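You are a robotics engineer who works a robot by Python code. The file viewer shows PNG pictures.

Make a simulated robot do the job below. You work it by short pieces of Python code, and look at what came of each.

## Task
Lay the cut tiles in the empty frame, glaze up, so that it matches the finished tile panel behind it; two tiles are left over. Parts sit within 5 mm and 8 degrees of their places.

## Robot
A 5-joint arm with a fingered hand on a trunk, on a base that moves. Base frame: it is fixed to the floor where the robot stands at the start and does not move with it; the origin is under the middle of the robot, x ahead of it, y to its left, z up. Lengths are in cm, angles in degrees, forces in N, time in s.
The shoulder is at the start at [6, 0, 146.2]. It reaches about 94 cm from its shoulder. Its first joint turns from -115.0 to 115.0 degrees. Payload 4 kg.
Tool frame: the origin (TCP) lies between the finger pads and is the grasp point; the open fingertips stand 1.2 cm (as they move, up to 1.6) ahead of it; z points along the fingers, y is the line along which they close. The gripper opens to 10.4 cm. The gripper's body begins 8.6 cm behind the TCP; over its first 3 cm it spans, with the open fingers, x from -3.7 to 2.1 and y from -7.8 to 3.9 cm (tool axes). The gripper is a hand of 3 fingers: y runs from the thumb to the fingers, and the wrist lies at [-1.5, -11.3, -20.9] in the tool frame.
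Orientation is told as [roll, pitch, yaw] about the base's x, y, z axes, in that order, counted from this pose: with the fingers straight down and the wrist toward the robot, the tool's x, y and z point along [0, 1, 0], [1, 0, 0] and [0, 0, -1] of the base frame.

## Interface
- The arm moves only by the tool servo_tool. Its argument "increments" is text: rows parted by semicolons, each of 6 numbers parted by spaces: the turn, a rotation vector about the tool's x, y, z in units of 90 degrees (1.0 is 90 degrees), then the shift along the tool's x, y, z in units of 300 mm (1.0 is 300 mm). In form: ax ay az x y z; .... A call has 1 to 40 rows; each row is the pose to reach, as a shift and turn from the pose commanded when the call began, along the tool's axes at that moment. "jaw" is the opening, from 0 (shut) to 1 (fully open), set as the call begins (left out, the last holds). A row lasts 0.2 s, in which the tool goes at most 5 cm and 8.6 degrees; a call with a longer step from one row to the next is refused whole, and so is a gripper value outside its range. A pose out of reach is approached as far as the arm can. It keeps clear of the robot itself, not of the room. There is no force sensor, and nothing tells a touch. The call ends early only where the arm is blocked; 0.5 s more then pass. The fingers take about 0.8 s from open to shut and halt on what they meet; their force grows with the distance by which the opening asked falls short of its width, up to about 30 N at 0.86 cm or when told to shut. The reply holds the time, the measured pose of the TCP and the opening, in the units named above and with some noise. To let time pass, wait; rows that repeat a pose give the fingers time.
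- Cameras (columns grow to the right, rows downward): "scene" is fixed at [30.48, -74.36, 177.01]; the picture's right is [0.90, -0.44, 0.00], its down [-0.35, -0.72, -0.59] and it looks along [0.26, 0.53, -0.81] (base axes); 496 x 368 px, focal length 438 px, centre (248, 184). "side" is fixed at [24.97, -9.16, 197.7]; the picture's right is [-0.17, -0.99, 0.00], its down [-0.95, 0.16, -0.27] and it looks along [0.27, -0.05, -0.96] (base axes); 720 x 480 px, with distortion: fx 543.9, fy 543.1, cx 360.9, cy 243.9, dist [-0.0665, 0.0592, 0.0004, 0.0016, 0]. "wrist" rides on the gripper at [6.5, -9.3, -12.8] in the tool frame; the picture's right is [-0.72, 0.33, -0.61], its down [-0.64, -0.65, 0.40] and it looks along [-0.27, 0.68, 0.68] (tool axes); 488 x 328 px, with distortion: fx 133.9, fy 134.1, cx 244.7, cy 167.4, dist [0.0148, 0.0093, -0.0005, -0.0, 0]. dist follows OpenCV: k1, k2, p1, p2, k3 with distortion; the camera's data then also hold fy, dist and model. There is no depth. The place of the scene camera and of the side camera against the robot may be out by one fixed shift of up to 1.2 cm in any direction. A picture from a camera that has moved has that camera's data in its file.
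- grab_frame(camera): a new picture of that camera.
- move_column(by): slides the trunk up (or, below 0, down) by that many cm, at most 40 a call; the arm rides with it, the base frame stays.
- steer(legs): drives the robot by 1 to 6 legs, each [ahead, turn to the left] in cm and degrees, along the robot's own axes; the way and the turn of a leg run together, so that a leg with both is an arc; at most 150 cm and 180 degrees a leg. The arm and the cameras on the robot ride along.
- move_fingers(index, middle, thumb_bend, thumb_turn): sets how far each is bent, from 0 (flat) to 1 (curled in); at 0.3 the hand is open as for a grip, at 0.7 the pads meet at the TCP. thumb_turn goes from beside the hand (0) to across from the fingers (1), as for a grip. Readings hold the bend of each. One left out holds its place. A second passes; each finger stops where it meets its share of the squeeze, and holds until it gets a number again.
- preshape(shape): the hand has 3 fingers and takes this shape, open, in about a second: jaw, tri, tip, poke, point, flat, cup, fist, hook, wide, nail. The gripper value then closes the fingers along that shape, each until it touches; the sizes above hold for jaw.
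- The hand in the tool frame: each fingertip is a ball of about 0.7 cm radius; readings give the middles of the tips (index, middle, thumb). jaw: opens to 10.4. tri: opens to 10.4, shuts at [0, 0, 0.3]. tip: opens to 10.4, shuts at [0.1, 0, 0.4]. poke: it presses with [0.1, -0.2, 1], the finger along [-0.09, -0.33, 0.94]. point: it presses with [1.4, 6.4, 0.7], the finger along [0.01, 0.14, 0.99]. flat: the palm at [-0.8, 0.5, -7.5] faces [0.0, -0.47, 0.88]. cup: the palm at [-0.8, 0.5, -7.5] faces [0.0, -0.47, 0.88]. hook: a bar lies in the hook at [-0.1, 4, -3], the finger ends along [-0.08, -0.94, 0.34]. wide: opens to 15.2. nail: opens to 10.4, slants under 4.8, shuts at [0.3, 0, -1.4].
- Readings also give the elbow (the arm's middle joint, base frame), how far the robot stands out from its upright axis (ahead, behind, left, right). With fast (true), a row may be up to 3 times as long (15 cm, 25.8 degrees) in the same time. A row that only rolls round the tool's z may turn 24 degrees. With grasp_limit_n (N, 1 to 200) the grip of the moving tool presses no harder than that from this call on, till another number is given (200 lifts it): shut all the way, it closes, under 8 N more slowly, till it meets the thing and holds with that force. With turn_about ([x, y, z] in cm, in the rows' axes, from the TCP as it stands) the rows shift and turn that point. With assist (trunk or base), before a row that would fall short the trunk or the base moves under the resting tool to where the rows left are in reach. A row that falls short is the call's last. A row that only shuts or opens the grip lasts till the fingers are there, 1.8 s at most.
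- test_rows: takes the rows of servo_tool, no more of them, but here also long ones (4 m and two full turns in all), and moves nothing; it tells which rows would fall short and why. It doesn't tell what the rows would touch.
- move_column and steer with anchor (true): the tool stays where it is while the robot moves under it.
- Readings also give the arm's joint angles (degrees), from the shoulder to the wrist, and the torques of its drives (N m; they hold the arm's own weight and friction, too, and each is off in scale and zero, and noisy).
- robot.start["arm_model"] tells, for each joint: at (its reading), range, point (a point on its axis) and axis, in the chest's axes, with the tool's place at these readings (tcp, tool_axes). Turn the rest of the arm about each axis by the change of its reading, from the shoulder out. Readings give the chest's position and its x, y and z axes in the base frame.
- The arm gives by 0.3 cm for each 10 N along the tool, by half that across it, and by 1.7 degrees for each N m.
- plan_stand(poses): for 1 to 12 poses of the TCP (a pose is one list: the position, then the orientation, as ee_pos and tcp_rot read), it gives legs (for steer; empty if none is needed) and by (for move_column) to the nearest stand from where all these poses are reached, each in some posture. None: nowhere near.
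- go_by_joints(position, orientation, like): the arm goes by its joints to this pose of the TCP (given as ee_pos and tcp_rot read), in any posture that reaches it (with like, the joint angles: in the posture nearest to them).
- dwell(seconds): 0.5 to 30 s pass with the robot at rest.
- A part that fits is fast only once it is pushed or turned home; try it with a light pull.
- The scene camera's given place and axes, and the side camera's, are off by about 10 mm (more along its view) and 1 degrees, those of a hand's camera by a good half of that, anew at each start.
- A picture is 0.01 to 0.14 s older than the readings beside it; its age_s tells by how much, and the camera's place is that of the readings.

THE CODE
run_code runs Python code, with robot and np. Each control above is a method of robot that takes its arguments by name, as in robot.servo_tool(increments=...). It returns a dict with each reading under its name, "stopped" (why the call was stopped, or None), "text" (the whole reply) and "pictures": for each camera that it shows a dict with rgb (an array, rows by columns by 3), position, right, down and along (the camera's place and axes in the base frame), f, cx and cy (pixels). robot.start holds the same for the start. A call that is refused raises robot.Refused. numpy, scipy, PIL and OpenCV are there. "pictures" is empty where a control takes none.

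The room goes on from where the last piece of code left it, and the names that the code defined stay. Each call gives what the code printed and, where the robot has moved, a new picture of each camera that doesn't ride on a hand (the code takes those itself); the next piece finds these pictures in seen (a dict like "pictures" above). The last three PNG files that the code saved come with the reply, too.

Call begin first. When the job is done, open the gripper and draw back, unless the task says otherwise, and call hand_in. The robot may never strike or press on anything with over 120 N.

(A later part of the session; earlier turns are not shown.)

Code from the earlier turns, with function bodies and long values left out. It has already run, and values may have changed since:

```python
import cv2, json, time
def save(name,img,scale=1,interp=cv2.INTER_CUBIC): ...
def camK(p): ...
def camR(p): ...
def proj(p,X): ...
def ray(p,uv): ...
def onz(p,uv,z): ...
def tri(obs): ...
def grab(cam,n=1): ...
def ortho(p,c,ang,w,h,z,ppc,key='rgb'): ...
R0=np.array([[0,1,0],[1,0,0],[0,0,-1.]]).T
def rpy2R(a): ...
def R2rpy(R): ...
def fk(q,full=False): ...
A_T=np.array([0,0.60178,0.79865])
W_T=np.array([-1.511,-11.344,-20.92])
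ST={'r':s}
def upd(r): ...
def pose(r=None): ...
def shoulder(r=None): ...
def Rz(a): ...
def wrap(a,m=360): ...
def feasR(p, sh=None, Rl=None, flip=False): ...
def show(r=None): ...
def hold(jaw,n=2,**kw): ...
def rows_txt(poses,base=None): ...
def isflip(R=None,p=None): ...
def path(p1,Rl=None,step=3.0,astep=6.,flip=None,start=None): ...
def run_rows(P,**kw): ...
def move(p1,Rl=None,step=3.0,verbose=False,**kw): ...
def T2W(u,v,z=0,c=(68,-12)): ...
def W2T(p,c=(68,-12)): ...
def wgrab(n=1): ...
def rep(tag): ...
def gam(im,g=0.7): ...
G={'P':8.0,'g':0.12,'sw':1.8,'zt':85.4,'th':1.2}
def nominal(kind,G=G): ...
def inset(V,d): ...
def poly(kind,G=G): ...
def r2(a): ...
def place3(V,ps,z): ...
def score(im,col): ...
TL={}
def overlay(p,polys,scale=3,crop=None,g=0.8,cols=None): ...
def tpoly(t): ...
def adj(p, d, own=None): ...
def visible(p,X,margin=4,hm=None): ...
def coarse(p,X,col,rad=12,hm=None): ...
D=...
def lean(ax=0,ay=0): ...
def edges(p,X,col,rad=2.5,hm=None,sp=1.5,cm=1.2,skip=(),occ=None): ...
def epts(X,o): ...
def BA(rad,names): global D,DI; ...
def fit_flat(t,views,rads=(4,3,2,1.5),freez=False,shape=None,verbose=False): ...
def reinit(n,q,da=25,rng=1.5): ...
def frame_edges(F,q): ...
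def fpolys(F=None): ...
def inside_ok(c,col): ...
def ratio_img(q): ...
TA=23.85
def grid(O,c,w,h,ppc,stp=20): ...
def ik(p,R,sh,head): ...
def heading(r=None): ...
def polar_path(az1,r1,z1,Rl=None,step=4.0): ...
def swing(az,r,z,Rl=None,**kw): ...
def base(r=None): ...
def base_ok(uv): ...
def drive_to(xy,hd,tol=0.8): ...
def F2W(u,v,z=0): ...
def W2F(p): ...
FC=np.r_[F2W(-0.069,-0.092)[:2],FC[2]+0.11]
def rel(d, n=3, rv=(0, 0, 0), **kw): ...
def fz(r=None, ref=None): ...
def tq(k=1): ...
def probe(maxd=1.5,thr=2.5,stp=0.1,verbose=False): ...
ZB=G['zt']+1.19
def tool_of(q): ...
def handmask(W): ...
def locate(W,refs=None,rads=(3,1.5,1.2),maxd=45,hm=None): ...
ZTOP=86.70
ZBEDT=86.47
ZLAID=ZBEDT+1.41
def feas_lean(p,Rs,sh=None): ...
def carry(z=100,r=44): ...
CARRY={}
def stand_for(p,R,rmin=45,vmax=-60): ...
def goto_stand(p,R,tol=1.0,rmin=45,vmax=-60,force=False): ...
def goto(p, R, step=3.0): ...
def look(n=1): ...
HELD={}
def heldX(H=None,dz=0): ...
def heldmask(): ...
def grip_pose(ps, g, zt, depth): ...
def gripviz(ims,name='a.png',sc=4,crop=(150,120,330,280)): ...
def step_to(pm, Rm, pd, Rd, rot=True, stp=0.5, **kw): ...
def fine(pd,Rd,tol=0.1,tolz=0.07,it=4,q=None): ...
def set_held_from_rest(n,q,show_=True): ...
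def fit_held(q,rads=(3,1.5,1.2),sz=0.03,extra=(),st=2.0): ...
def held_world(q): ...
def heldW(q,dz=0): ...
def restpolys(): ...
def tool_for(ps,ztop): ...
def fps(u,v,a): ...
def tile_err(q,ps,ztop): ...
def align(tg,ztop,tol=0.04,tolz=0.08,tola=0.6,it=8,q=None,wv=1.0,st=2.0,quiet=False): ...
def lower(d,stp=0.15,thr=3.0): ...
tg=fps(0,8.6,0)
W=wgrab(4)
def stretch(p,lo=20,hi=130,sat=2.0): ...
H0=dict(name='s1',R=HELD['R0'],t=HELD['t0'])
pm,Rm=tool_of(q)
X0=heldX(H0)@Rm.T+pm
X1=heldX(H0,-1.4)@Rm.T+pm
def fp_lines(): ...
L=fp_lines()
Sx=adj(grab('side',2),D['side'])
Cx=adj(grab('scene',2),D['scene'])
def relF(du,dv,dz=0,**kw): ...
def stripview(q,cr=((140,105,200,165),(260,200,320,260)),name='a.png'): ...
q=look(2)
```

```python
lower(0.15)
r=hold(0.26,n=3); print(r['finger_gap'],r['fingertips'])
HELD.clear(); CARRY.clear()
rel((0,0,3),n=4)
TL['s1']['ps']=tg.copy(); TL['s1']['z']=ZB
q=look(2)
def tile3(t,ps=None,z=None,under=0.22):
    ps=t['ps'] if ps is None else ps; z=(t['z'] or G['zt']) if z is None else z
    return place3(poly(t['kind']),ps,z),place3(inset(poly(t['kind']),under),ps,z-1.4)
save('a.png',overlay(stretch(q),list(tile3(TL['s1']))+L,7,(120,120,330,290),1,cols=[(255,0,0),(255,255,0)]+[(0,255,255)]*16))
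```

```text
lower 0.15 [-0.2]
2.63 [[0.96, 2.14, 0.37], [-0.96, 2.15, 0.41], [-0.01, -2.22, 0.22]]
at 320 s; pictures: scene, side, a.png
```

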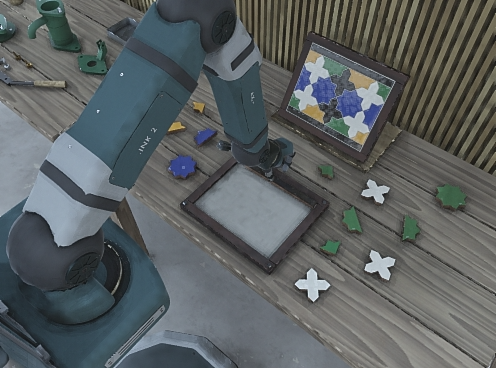

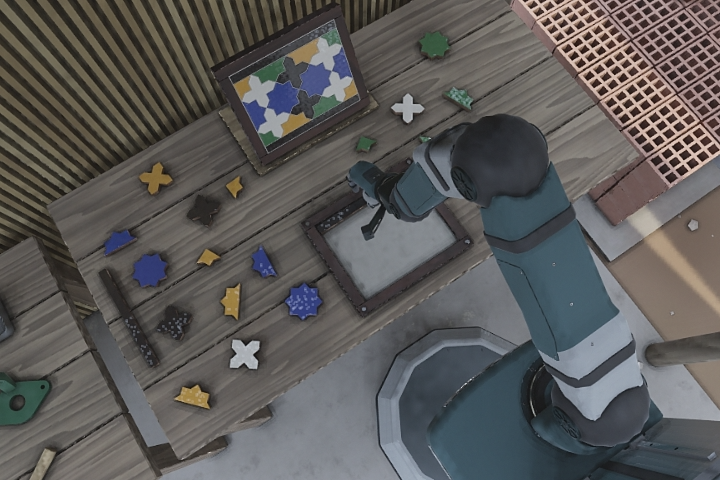

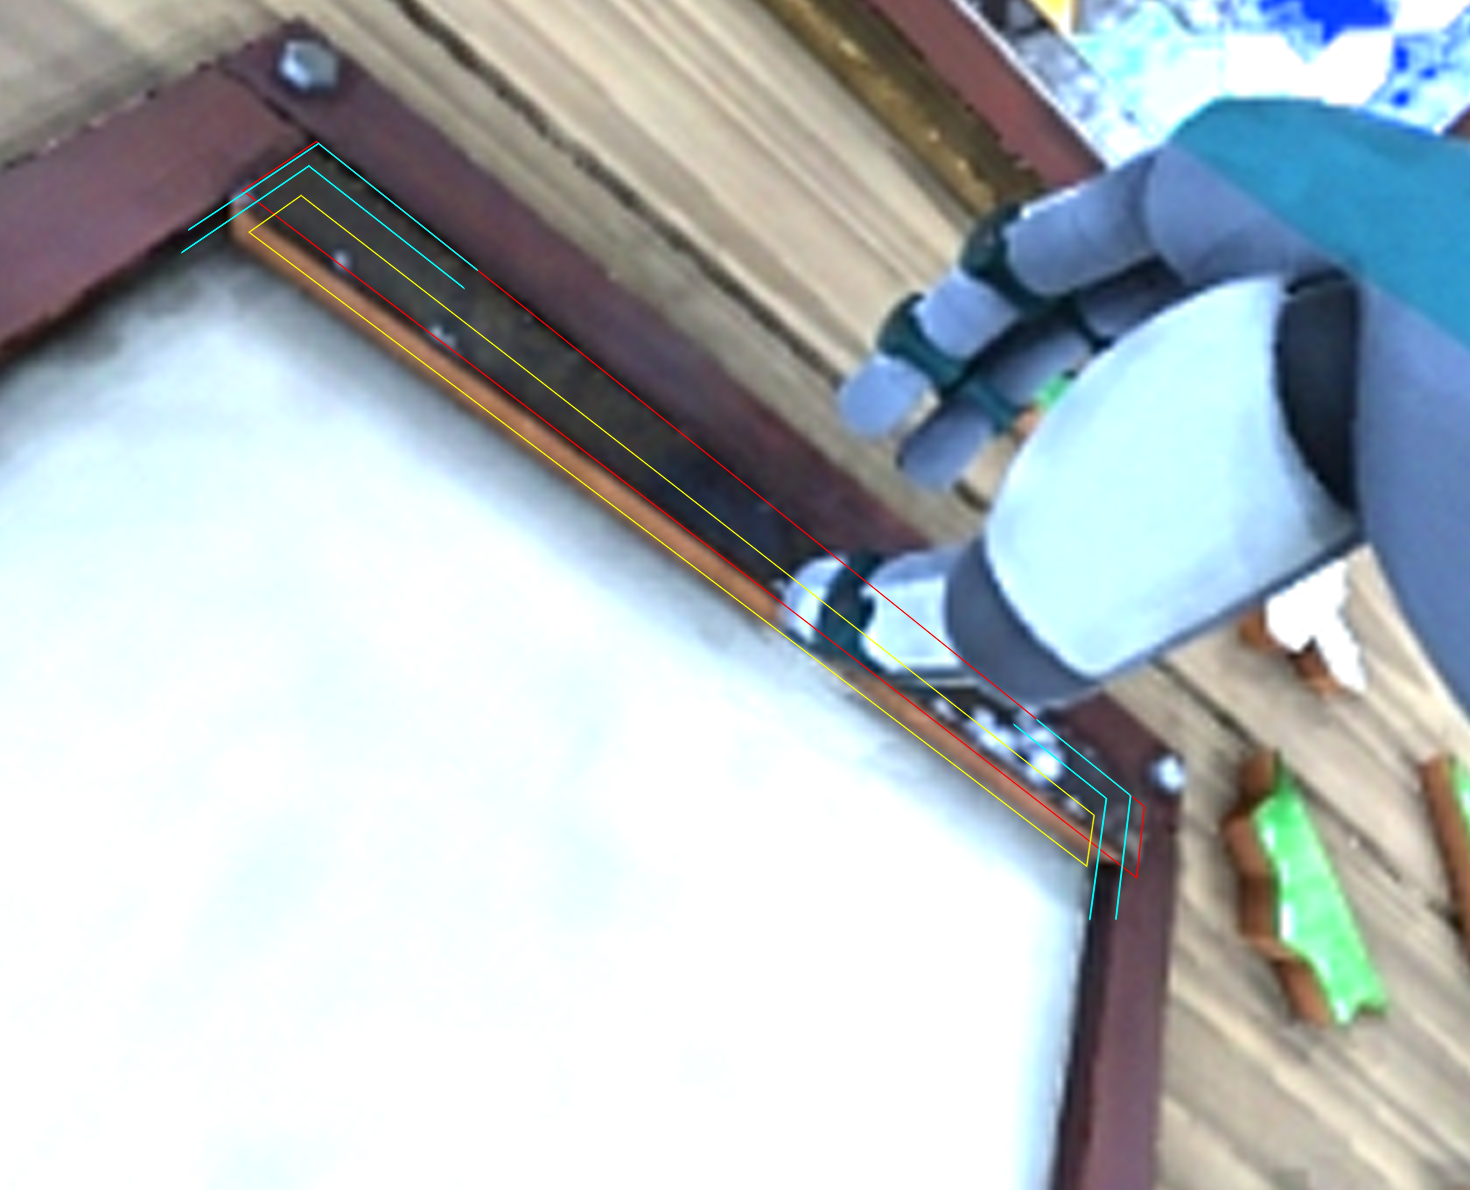

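```python
def force(ref,r=None):
    # force on the fingertips (world) from the change of the joint torques
    r=r or ST['r']; dt=(np.array(r['joint torques'])-ref)[[0,1,3,5,6]]; p,R=pose(r); sh=shoulder(r); w=p+R@W_T
    d=(w-sh)[:2]; d/=np.linalg.norm(d); n=np.array([-d[1],d[0],0]); tip=p+R@[0,0,0.6]
    J=np.array([np.cross(a,tip-o) for a,o in ((np.array([0,0,-1.]),sh),(n,sh),(n,np.array(r['elbow'])),(n,w),(R@A_T,w))])/100
    wt=1/np.array([.3,.3,.18,.07,.04]); return -np.linalg.lstsq(J*wt[:,None],dt*wt,rcond=None)[0]
def forceF(ref): f=force(ref); return np.r_[f[:2]@r2(FC[2]),f[2]]
def push(du,dv,dist,stp=0.1,thr=4.0,pre=0.0):
    d=np.array([du,dv],float); d/=np.linalg.norm(d); out=[]
    relF(*(d*stp)); ref=tq(1); done=stp
    while done<dist-1e-6:
        relF(*(d*stp)); done+=stp; f=forceF(ref); out.append((round(done,2),round(float(-f[:2]@d),1),round(float(f[2]),1)))
        if -f[:2]@d>thr or f[2]>2*thr: break
    print('  push',out); return done
hold(0.1,grasp_limit_n=10)
R=Rz(FC[2]+90)@R0
p=F2W(0,7.75-1.85-0.5,ZBEDT+0.3)
goto(p+[0,0,3],R); goto(p+[0,0,1],R,step=1); q=fine(p,R,tol=0.15,it=2)
push(0,1,1.6)
q=look(); print(W2F(tool_of(q)[0]),ST['r']['fingertips'])
relF(0,-0.6); rel((0,0,3),n=4); q=look(2)
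TL['s1']['ps']=fps(0,9.0,0)
save('a.png',overlay(stretch(q),list(tile3(TL['s1']))+L,7,(120,90,330,290),1,cols=[(255,0,0),(255,255,0)]+[(0,255,255)]*16))
```

```text
fine 2 [-0.04  0.07 -0.2 ] (201, 0.11)
  push [(0.2, 1.4, 0.3), (0.3, 0.9, -1.6), (0.4, 2.0, -1.0), (0.5, 3.3, 0.1), (0.6, 1.9, -3.4), (0.7, 4.0, -3.1)]
[0.14765078 5.84412378] [[0.94, 1.23, 0.4], [-0.9, 1.2, 0.33], [-0.02, -1.24, 0.28]]
at 331 s; pictures: scene, side, a.png
```

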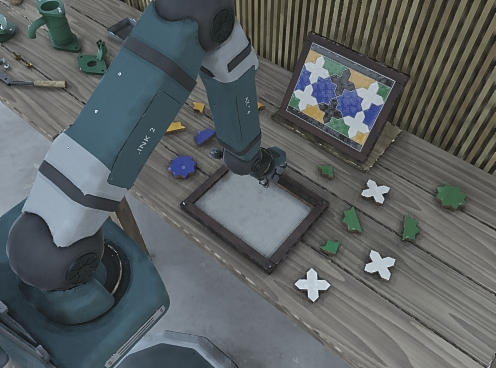

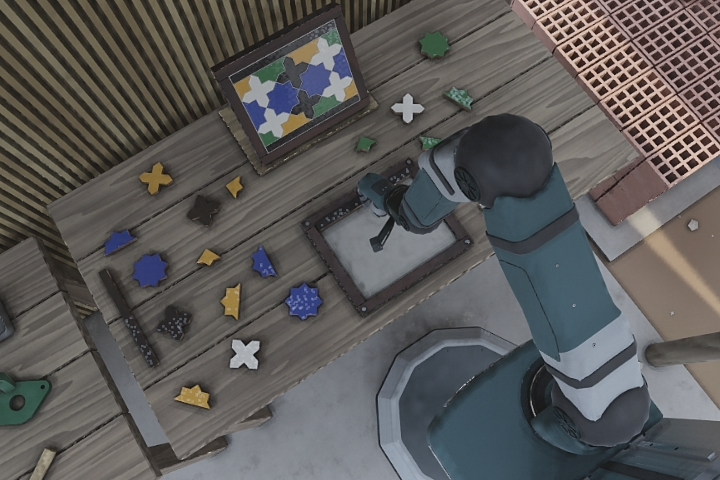

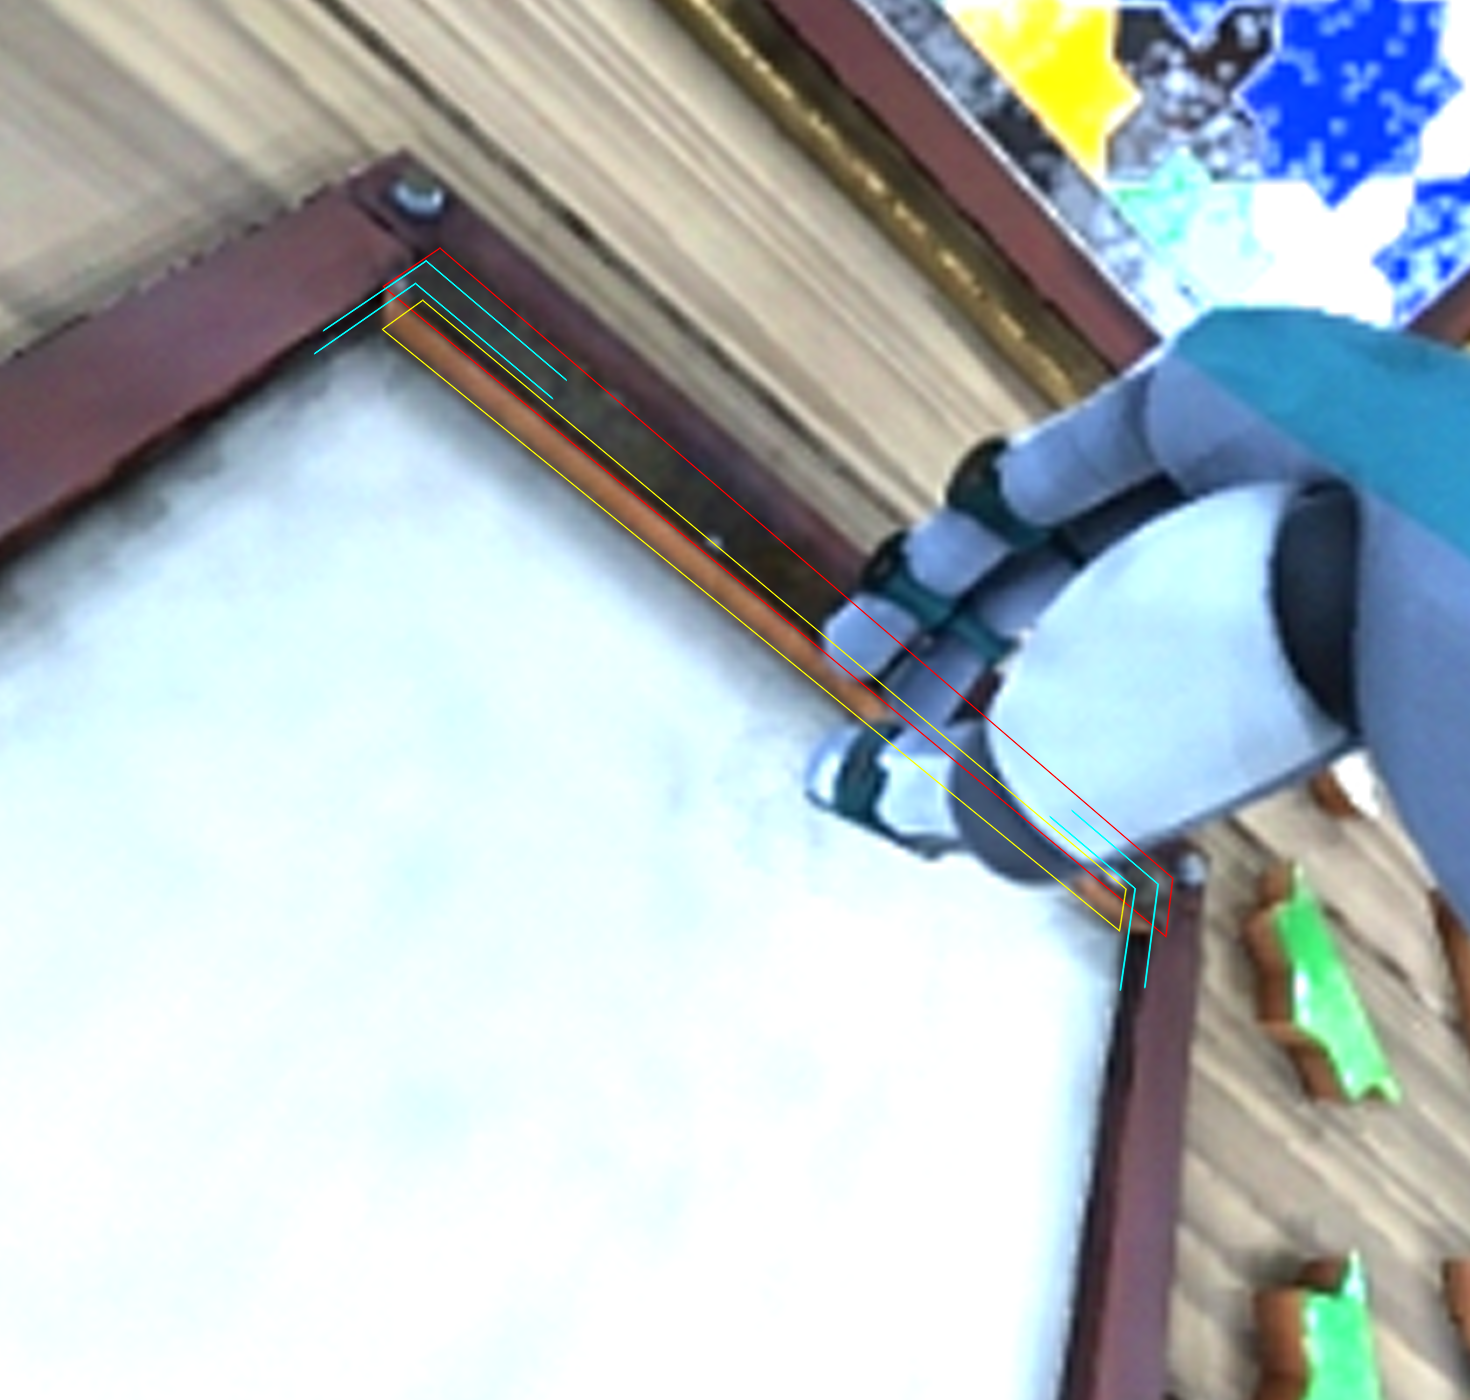

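```python
_edges0=edges
def edges(p,X,col,rad=2.5,hm=None,sp=1.5,cm=1.2,skip=(),occ=None):
    o=_edges0(p,X,col,rad,hm,sp,cm,skip,occ)
    if o is None or col!='black': return o
    im=p['f32']; Q=(o['uv']+1.6*o['N'])[None].astype(np.float32); C=cv2.remap(im,Q[...,0],Q[...,1],cv2.INTER_LINEAR)[0]
    Q=(o['uv']-1.6*o['N'])[None].astype(np.float32); I=cv2.remap(im,Q[...,0],Q[...,1],cv2.INTER_LINEAR)[0]
    framecol=(C[:,2]>C[:,1])&(C[:,0]>C[:,1]+3)&(C[:,0]<100)
    k=~framecol&(C[:,0]-I[:,0]>20)
    if not k.any(): return None
    return {a:(b[k] if a!='n0' else b) for a,b in o.items()}
GR={'notch':dict(c=(1.5,0),a=90,w=5.54,shape='tip'),
    'flatF':dict(c=(1.41,1.7),a=180,w=2.71,shape='tri'),   # fingers on the flat edge
    'qx':dict(c=(1.41,1.6),a=0,w=2.71,shape='tip'),'qy':dict(c=(1.6,1.41),a=90,w=2.71,shape='tip'),
    'star':dict(c=(0,0),a=22.5,w=6.1,shape='tip'),'cross':dict(c=(0,0),a=45,w=3.7,shape='tip'),'strip':dict(c=(0,0),a=90,w=1.7,shape='tri')}
def grip(k,**kw): g=dict(GR[k]); g.update(kw); return g
def tstate(n):
    t=TL[n]; return n,W2T(t['ps'][:2]).round(2),round(wrap(t['ps'][2]-TA+90),1),W2F(t['ps'][:2]).round(2),round(wrap(t['ps'][2]-FC[2]),1)
def plan(n,g,tg=None):
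    p,R=grip_pose(TL[n]['ps'],g,ZTOP,0.35); b,az,rad=stand_for(p,R); s_='%s pick: az %.0f base %s reach %.0f'%(n,wrap(az-TA),W2T(b).round(),rad)
    if tg is not None:
        p,R=grip_pose(tg,g,ZTOP,0.35); b,az,rad=stand_for(p,R); s_+=' | place: az %.0f base %s reach %.0f'%(wrap(az-TA),W2T(b).round(),rad)
    print(s_)
def setshape(shape,gap):
    if ST['r']['shape']!=shape: upd(robot.preshape(shape=shape))
    hold(min(1,gap/10.4),grasp_limit_n=10)
def pick(n,g,depth=0.4,clear=1.4,F=10,stand=True,**kw):
    t=TL[n]; zt=ZTOP+((t['z']-G['zt']) if t['z'] else 0)
    p,R=grip_pose(t['ps'],g,zt,depth)
    if pose()[0][2]<92: move(np.r_[pose()[0][:2],93],Rl=pose()[1],step=1.5)
    setshape(g['shape'],g['w']+clear); CARRY['Rl']=R
    if stand: goto_stand(p,R,tol=2.0,**kw)
    goto(p+[0,0,7],R); goto(p+[0,0,2.2],R,step=1.5)
    t['state']='free'; q=look(); o=fit_flat(t,[(q,q['hm'])]); d=o[0][:3]-t['ps']; print('seen at',d.round(2),o[1],round(o[2],2))
    assert np.hypot(*d[:2])<0.4 and o[1]>30
    if np.hypot(*d[:2])>0.08 or abs(d[2])>1: t['ps']=o[0][:3]
    p,R=grip_pose(t['ps'],g,zt,depth); t['state']='rest'
    q=fine(p+[0,0,0.9],R,q=q,it=1); q=fine(p,R,q=q,tol=0.12)
    t['state']='held'; r=hold(0,n=4,grasp_limit_n=F)
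    q1=look(); set_held_from_rest(n,q1); HELD.update(gc=g['c'],g=g,depth=depth); HELD.pop('x',None)
    rel((0,0,1.5),n=6); q2=look(); x=fit_held(q2,sz=0.1); print('gap',r['finger_gap'],ST['r']['finger_gap'],ST['r']['fingertips'],'in hand',x.round(2),HELD['fit'])
    gripviz([(q1,[tpoly(t)]),(q2,[heldW(q2)])],name='pick.png',crop=(190,150,310,260),sc=6)
    assert abs(x[2])<0.25 and HELD['fit'][0]>25
    CARRY['Rl']=pose()[1]
    return q2
TL['grB']['ps'][2]=wrap(TL['grB']['ps'][2])
g=grip('flatF',c=(1.41,-1.7)); plan('grB',g,fps(-4,6.2,-90))
t=time.time(); q=pick('grB',g); print(time.time()-t)
```

```text
grB pick: az -42 base [-30. -60.] reach 74 | place: az 0 base [ -1. -60.] reach 46
stand [-30.  -59.9] head -42.8 lean -0.05 reach 74.5
seen at [-0.01  0.03 -0.35] 28 0.06
Traceback (most recent call last):
  File "code34", line 48, in <module>
    t=time.time(); q=pick('grB',g); print(time.time()-t)
                     ~~~~^^^^^^^^^
  File "code34", line 35, in pick
    assert np.hypot(*d[:2])<0.4 and o[1]>30
           ^^^^^^^^^^^^^^^^^^^^^^^^^^^^^^^^
AssertionError
at 348 s; pictures: scene, side
```

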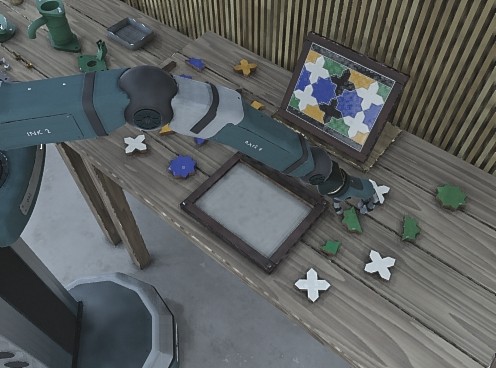

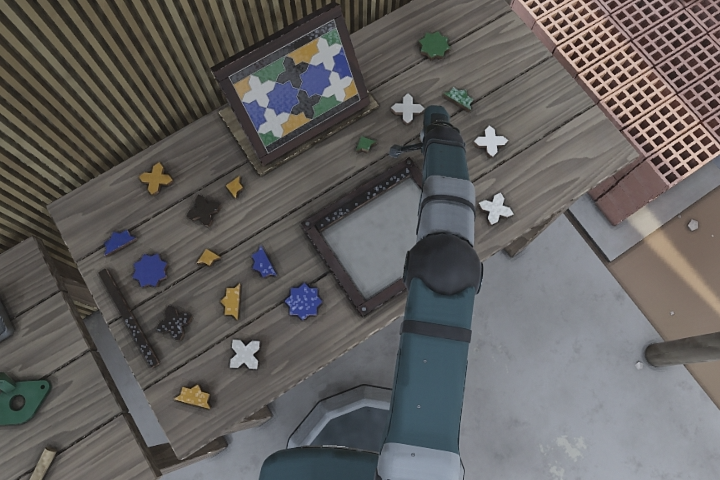

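```python
q=look(); im=overlay(q,restpolys()+[tpoly(TL['grB'])],6,(170,130,330,270)); save('a.png',im)
```

```text
at 348 s; pictures: a.png
```

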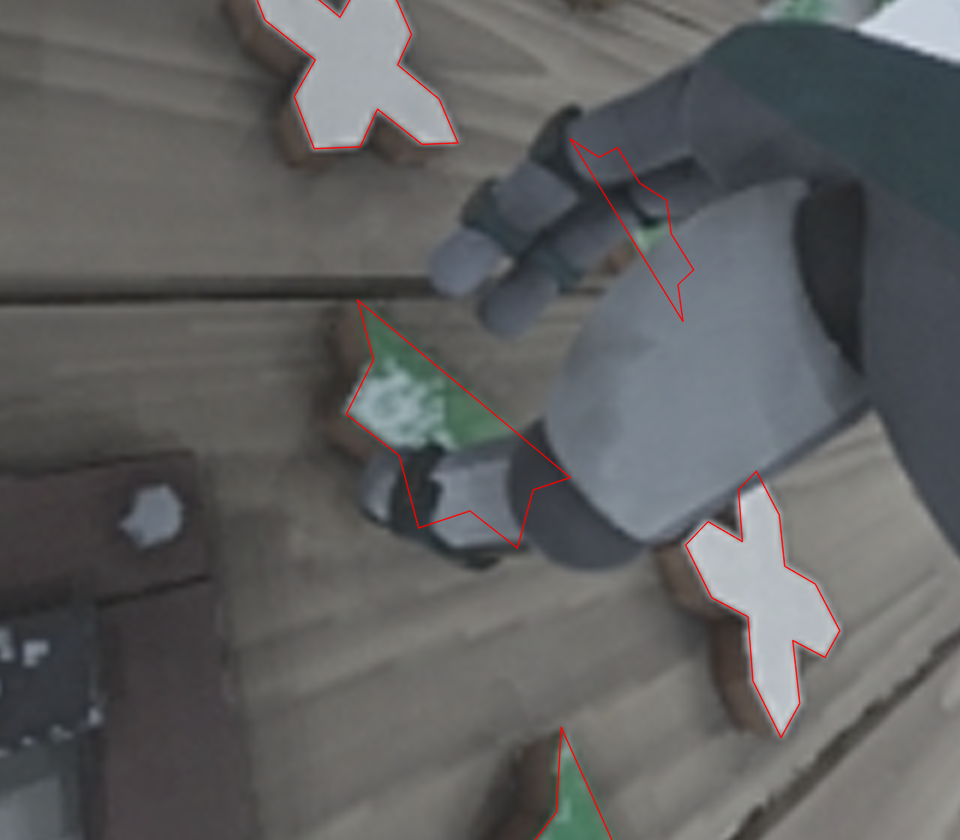

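```python
TL['grB']['state']='rest'
def pick(n,g,depth=0.4,clear=1.4,F=10,stand=True,**kw):
    t=TL[n]; zt=ZTOP+((t['z']-G['zt']) if t['z'] else 0)
    p,R=grip_pose(t['ps'],g,zt,depth)
    if pose()[0][2]<92: move(np.r_[pose()[0][:2],93],Rl=pose()[1],step=1.5)
    setshape(g['shape'],g['w']+clear); CARRY['Rl']=R
    if stand: goto_stand(p,R,tol=2.0,**kw)
    goto(p+[0,0,7],R); goto(p+[0,0,2.2],R,step=1.5)
    t['state']='free'; q=look(); t['state']='rest'; o=fit_flat(t,[(q,q['hm'])]); d=o[0][:3]-t['ps']; print('seen at',d.round(2),o[1],round(o[2],2))
    assert np.hypot(*d[:2])<0.4 and o[1]>14
    q=fine(p+[0,0,0.9],R,q=q,it=1); q=fine(p,R,q=q,tol=0.12)
    t['state']='held'; r=hold(0,n=4,grasp_limit_n=F)
    q1=look(); set_held_from_rest(n,q1); HELD.update(gc=g['c'],g=g,depth=depth); HELD.pop('x',None)
    rel((0,0,1.5),n=6); q2=look(); x=fit_held(q2,sz=0.1); print('gap',r['finger_gap'],ST['r']['finger_gap'],ST['r']['fingertips'],'in hand',x.round(2),HELD['fit'])
    gripviz([(q1,[tpoly(t)]),(q2,[heldW(q2)])],name='pick.png',crop=(190,150,310,260),sc=6)
    assert abs(x[2])<0.25 and HELD['fit'][0]>20
    CARRY['Rl']=pose()[1]
    return q2
g=grip('flatF',c=(1.41,1.7))
t=time.time(); q=pick('grB',g); print(time.time()-t)
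```

```text
stand [-25.2 -60.2] head -41.9 lean 0.1 reach 71.5
seen at [ 0.02  0.01 -0.12] 60 0.1
fine 1 [-0.01 -0.02  0.  ] (289, 0.1)
fine 2 [-0.05 -0.01  0.04] (320, 0.11)
moved by [-0.09  0.03 -0.71] 49 0.11
gap 2.42 2.43 [[0.78, 1.66, 0.35], [-0.86, 1.65, 0.39], [0.01, -2.04, 0.28]] in hand [-0.01  0.03  0.04 -0.36 -0.72 -0.19] (66, 76, 0.09)
27.022770643234253
at 369 s; pictures: scene, side, pick.png
```

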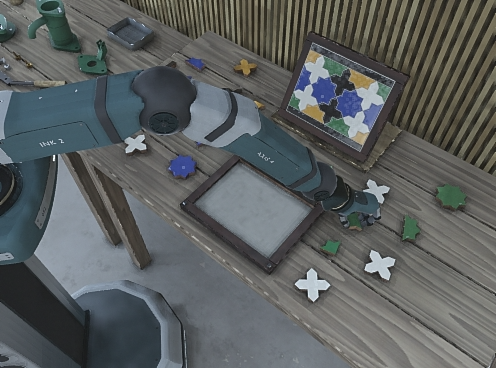

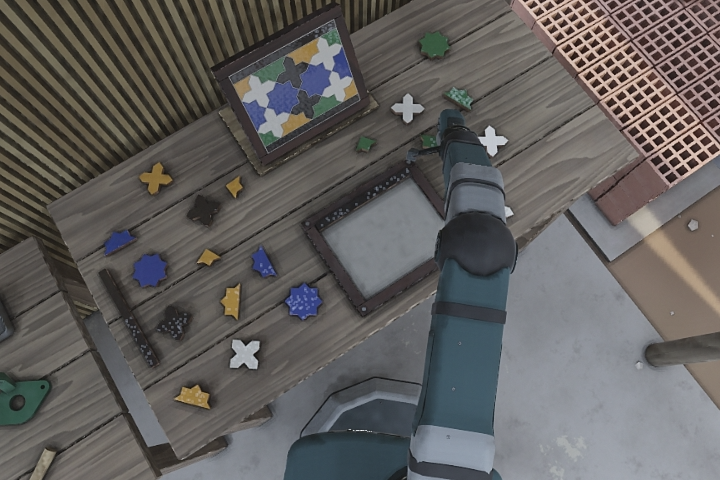

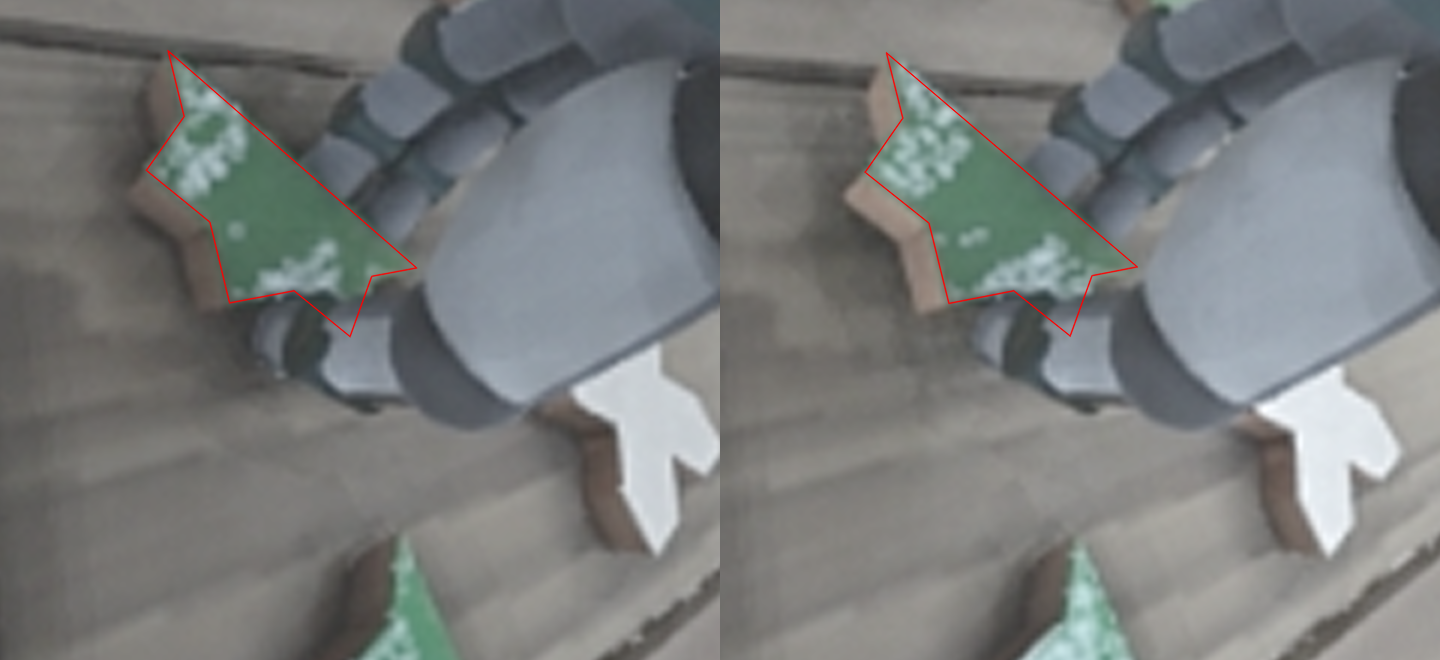

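```python
def fixed_views(n=2):
    return adj(grab('side',n),D['side']),adj(grab('scene',n),D['scene'])
def hover_place(tg,zt,h=0.9,tol=0.7,**kw):
    pd,Rd=tool_for(tg,zt+h)
    goto_stand(pd,Rd,tol=tol,**kw); goto(pd+[0,0,6],Rd); goto(pd+[0,0,1.2],Rd,step=1.5)
    q=look(); x=fit_held(q); print('in hand',x.round(2),HELD['fit']); assert abs(x[2])<0.25 and HELD['fit'][0]>20
    return q
def release(q,tg,zt,op=0.9,up=3):
    n=HELD['name']; t=TL[n]; tt,Rr=held_world(q); gap=ST['r']['finger_gap']
    hold((gap+0.35+op)/10.4,n=3); HELD.clear(); CARRY.clear()
    t['ps']=np.r_[tt[:2],np.degrees(np.arctan2(Rr[1,0],Rr[0,0]))]; t['z']=zt; t['state']='free'; ps0=t['ps'].copy()
    rel((0,0,up),n=5); q=look(); o=fit_flat(t,[(q,q['hm'])],rads=(4,2.5,1.5,1.2)); t['ps']=o[0][:3]; t['state']='rest'
    print('after release moved',((t['ps']-ps0)[:2]@r2(FC[2])).round(2),round(t['ps'][2]-ps0[2],2),'off target',((t['ps']-tg)[:2]@r2(FC[2])).round(2),round(wrap(t['ps'][2]-tg[2]),2),o[1],round(o[2],2))
    return q
def place(tg,zt,tol=0.06,tola=0.7,op=0.9,**kw):
    q=hover_place(tg,zt,**kw)
    q=align(tg,zt+0.7,tol=0.15,tolz=0.15,tola=tola,it=2,q=q)
    q=align(tg,zt+0.12,tol=tol,tolz=0.09,tola=tola,it=6,q=q)
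    n=HELD['name']; X=heldW(q); q2=release(q,tg,zt,op)
    gripviz([(q,[X]),(q2,[tpoly(TL[n])])],name='place.png',crop=(170,140,310,280),sc=5.5)
    return q2
t=time.time(); q=place(fps(-4.03,5.9,-90),ZB,tol=0.1); print(time.time()-t)
Sx,Cx=fixed_views()
print(fit_flat(TL['grB'],[(q,q['hm']),(Sx,None),(Cx,None)],freez=True),ZB,TL['grB']['ps'])
```

```text
stand [  4.2 -60.3] head 1.4 lean 0.11 reach 46.7
in hand [-0.01  0.03  0.01  0.51 -3.03  0.62] (68, 68, 0.09)
  al 0 [-0.04 -0.03  1.47] -1.07 [-2.4  0.7] (272, 0.08) (69, 69, 0.1)
  al 1 [-0.12 -0.08  0.02] 0.53 [-2.3  0.1] (274, 0.1) (69, 70, 0.1)
  al 0 [-0.12 -0.07  0.6 ] 0.5 [-2.5 -0. ] (274, 0.1) (70, 70, 0.09)
  al 1 [-0.07  0.   -0.05] 1.28 [-0.3 -0.1] (278, 0.1) (67, 68, 0.08)
  al 2 [ 0.04  0.14 -0.08] -0.42 [-0.8  0.4] (272, 0.1) (69, 69, 0.12)
  al 3 [ 0.1  -0.02 -0.01] 1.16 [-1.   0.6] (274, 0.09) (70, 73, 0.13)
  al 4 [-0.06  0.02  0.06] 0.64 [-0.1  0.5] (272, 0.09) (71, 73, 0.15)
after release moved [ 0.01 -0.05] -0.42 off target [-0.06 -0.05] 0.22 64 0.1
36.76886534690857
(array([  61.95304829,  -14.02788599, -155.91599665,   86.60567391]), 111, np.float64(0.12161166708189469)) 86.6276879967102 [  61.93732557  -14.02454217 -155.87231354]
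at 391 s; pictures: scene, side, place.png
```

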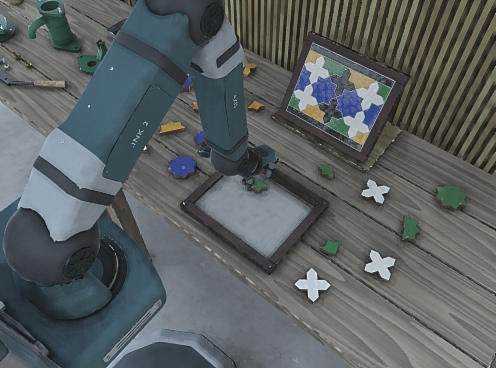

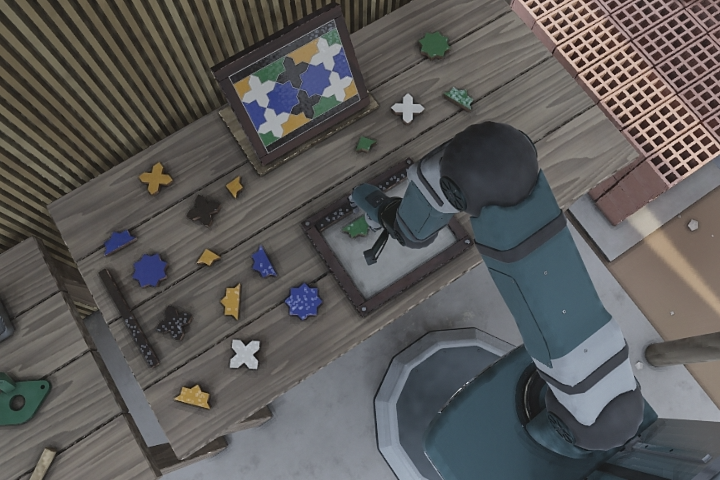

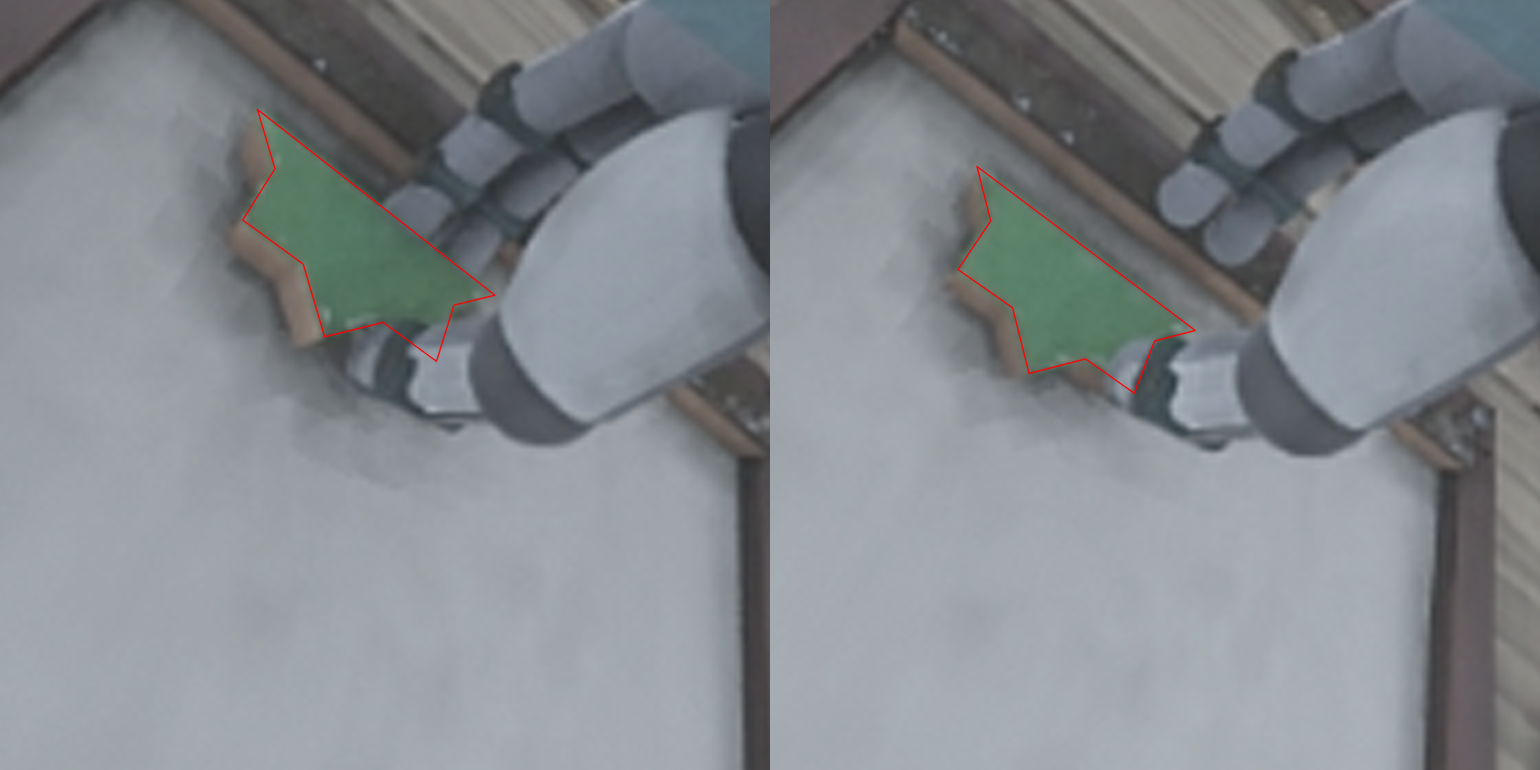

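```python
COM={'half':(1.5,0),'quarter':(1.5,1.5),'star':(0,0),'cross':(0,0),'strip':(0,0)}
def com(t,ps=None):
    ps=t['ps'] if ps is None else ps; return np.array(ps[:2])+r2(ps[2])@np.array(COM[t['kind']])
def track(n,q=None,rads=(4,2.5,1.5,1.2),pred=None):
    t=TL[n]; st_=t.get('state','rest'); t['state']='free'; q=q or look(); t['state']=st_
    if pred is not None: t['ps']=t['ps']+np.r_[pred,0]
    o=fit_flat(t,[(q,q['hm'])],rads=rads)
    if o: t['ps']=o[0][:3]
    t['fit']=(o[1],round(o[2],2)) if o else None
    return q
def off(n,tg):
    t=TL[n]; return np.r_[(com(t)-com(t,tg))@r2(FC[2]),wrap(t['ps'][2]-tg[2])]
def touch(thr=3.0,maxd=0.9):
    rel((0,0,-0.1),n=2); ref=tq(1); out=[]
    for i in range(int(maxd/0.08)):
        r=rel((0,0,-0.08),n=2); f=fz(r,ref); out.append(round(float(f),1))
        if f>thr: break
    print('  touch',out,r['ee_pos'][2]); return ref,f
n='grB'; t=TL[n]; setshape('tri',0.8)
R=Rz(FC[2]+90)@lean(-3,0); p=np.r_[com(t),ZLAID+0.45]; p[:2]-=(R@[0,0,0.35])[:2]
goto(p+[0,0,1.5],R); q=fine(p,R,tol=0.15,tolz=0.15,it=2)
ref,f=touch()
tg=fps(-4.03,8.15,-90)
q=track(n); print(off(n,tg).round(2),t['fit']); pm0=tool_of(q)[0]
for i in range(3):
    relF(0,0.5); q=track(n,pred=r2(FC[2])@[0,0.4]); print(off(n,tg).round(2),t['fit'],((tool_of(q)[0]-pm0)[:2]@r2(FC[2])).round(2),forceF(ref).round(1))
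gripviz([(q,[tpoly(t)])],crop=(170,140,310,280),sc=6)
```

```text
fine 1 [-0.02 -0.08 -0.06] (367, 0.09)
  touch [0.4, 0.7, 1.4, 4.9] 87.98
[-0.04 -2.26  1.12] (27, np.float64(0.1))
[-0.05 -2.3  -0.09] (45, np.float64(0.04)) [0.08 0.45] [ 0.2 -1.   2.7]
[-0.06 -2.29 -0.06] (52, np.float64(0.11)) [0.06 0.93] [-0.8  0.1  1.4]
[-0.05 -2.27  0.22] (55, np.float64(0.1)) [0.06 1.51] [-2.7  0.5 -1. ]
at 400 s; pictures: scene, side, a.png
```

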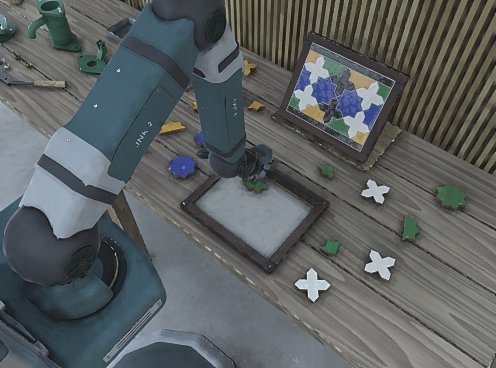

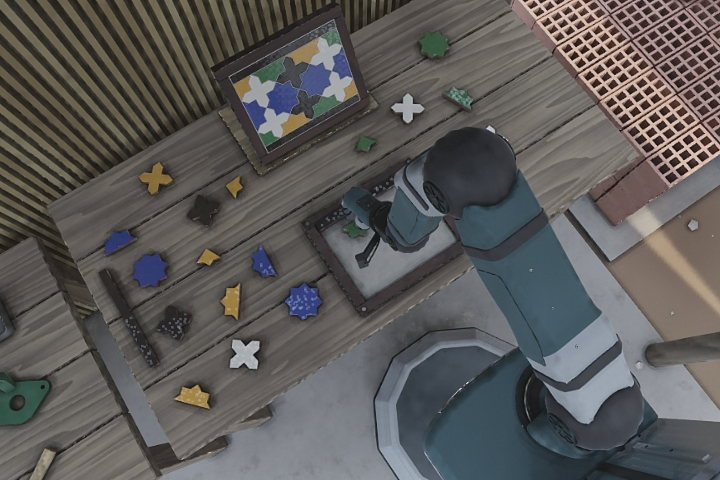

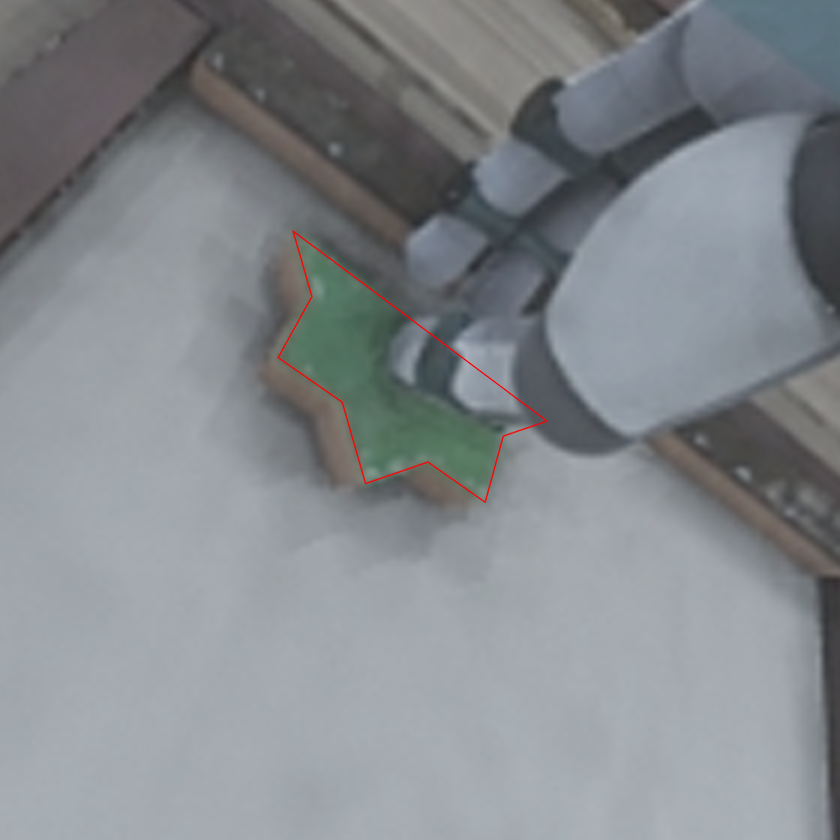

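```python
rel((0,0,0.6)); q=fine(p,R,tol=0.15,tolz=0.15,it=2)
ref,f=touch(thr=6)
q=track(n); print(off(n,tg).round(2),t['fit']); pm0=tool_of(q)[0]
for i in range(3):
    relF(0,0.3); q=track(n,pred=r2(FC[2])@[0,0.15]); print(off(n,tg).round(2),t['fit'],((tool_of(q)[0]-pm0)[:2]@r2(FC[2])).round(2),round(tool_of(q)[0][2],2),forceF(ref).round(1),ST['r']['fingertips'])
gripviz([(q,[tpoly(t)])],crop=(170,140,310,280),sc=6)
rel((0,0,2))
```

```text
fine 1 [-0.01 -0.1  -0.01] (369, 0.1)
  touch [-0.7, 0.5, 0.1, -0.6, 2.9, 3.7, 6.8] 87.98
[-0.05 -2.27  0.16] (40, np.float64(0.09))
[-0.05 -2.28 -0.32] (41, np.float64(0.11)) [0.   0.19] 88.01 [-1.  -2.3  8.7] [[0.83, 1.09, 0.43], [-0.85, 1.11, 0.22], [0.04, -1.32, 0.45]]
[-0.09 -2.25 -0.01] (46, np.float64(0.08)) [0.01 0.49] 87.96 [-1.2 -2.4  6.8] [[0.83, 1.09, 0.43], [-0.85, 1.11, 0.22], [0.0, -1.35, 0.29]]
[-0.05 -2.24 -0.  ] (50, np.float64(0.08)) [-0.    0.74] 87.98 [-0.6 -3.2  8.3] [[0.83, 1.09, 0.43], [-0.85, 1.11, 0.22], [-0.01, -1.22, 0.3]]
at 410 s; pictures: scene, side, a.png
```

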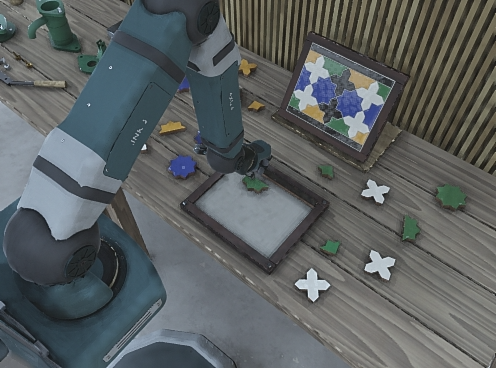

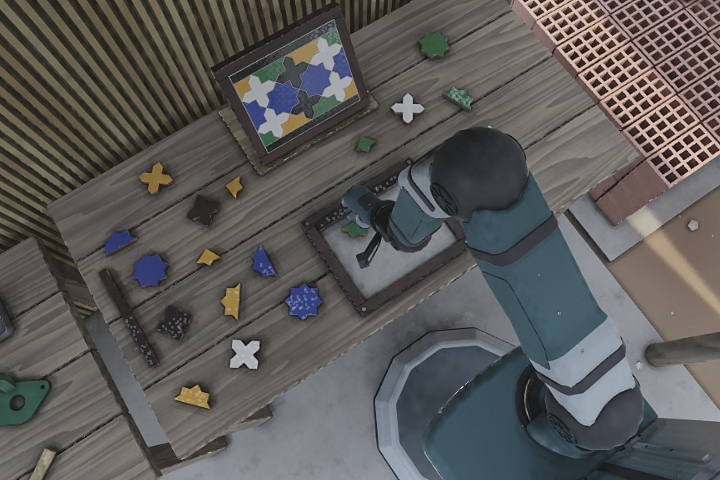

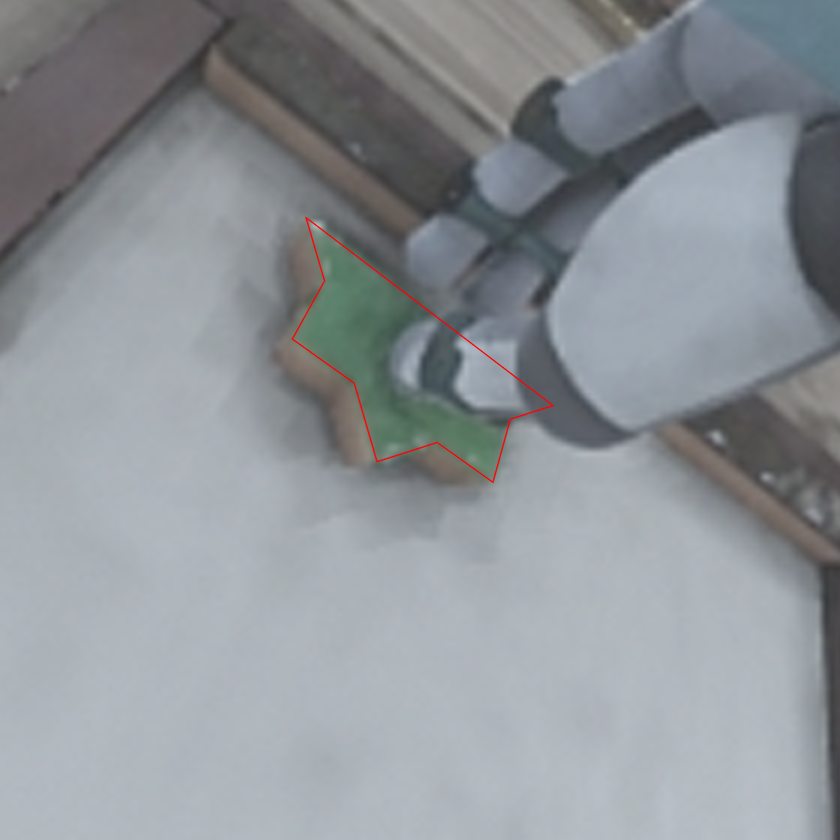

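```python
rel((0,0,4),n=3); ims=[]
hold(1.0)
for kw in [dict(thumb_bend=1.0),dict(thumb_bend=0.0),dict(thumb_bend=0.3,index=0.95,middle=0.95),dict(thumb_bend=0.4)]:
    r=upd(robot.move_fingers(**kw)); print(kw,r['bend'],r['fingertips'],r['finger_gap'],r['shape']); ims.append(wgrab()['rgb'][110:290,190:370])
for shp in ('point','poke'):
    r=upd(robot.preshape(shape=shp)); print(shp,r['bend'],r['fingertips']); ims.append(wgrab()['rgb'][110:290,190:370])
save('a.png',gam(np.vstack([np.hstack(ims[:3]),np.hstack(ims[3:])])),3)
```

```text
{'thumb_bend': 1.0} [0.31, 0.3, 0.64, 0.98] [[0.87, 5.91, 0.24], [-0.96, 5.85, 0.43], [0.49, -1.92, 0.43]] 6.23 fingers
{'thumb_bend': 0.0} [0.31, 0.3, 0.35, 0.97] [[0.87, 5.91, 0.24], [-0.96, 5.85, 0.43], [0.04, -5.86, 0.21]] 10.27 fingers
{'thumb_bend': 0.3, 'index': 0.95, 'middle': 0.95} [0.48, 0.5, 0.35, 0.97] [[0.98, 3.27, 0.76], [-1.16, 3.34, 0.43], [-0.08, -5.85, 0.13]] 7.77 fingers
{'thumb_bend': 0.4} [0.71, 0.73, 0.42, 0.98] [[0.71, 0.52, 0.22], [-1.05, 0.67, -0.53], [0.23, -4.68, 0.27]] 3.71 fingers
point [0.27, 0.96, 1.0, 0.63] [[1.39, 6.45, 0.01], [-1.06, -0.71, -5.27], [1.82, 3.31, -2.73]]
poke [0.68, 0.89, 1.0, 0.94] [[0.15, 0.55, 0.55], [-0.92, -0.28, -4.15], [1.05, 0.34, -3.91]]
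at 421 s; pictures: scene, side, a.png
```

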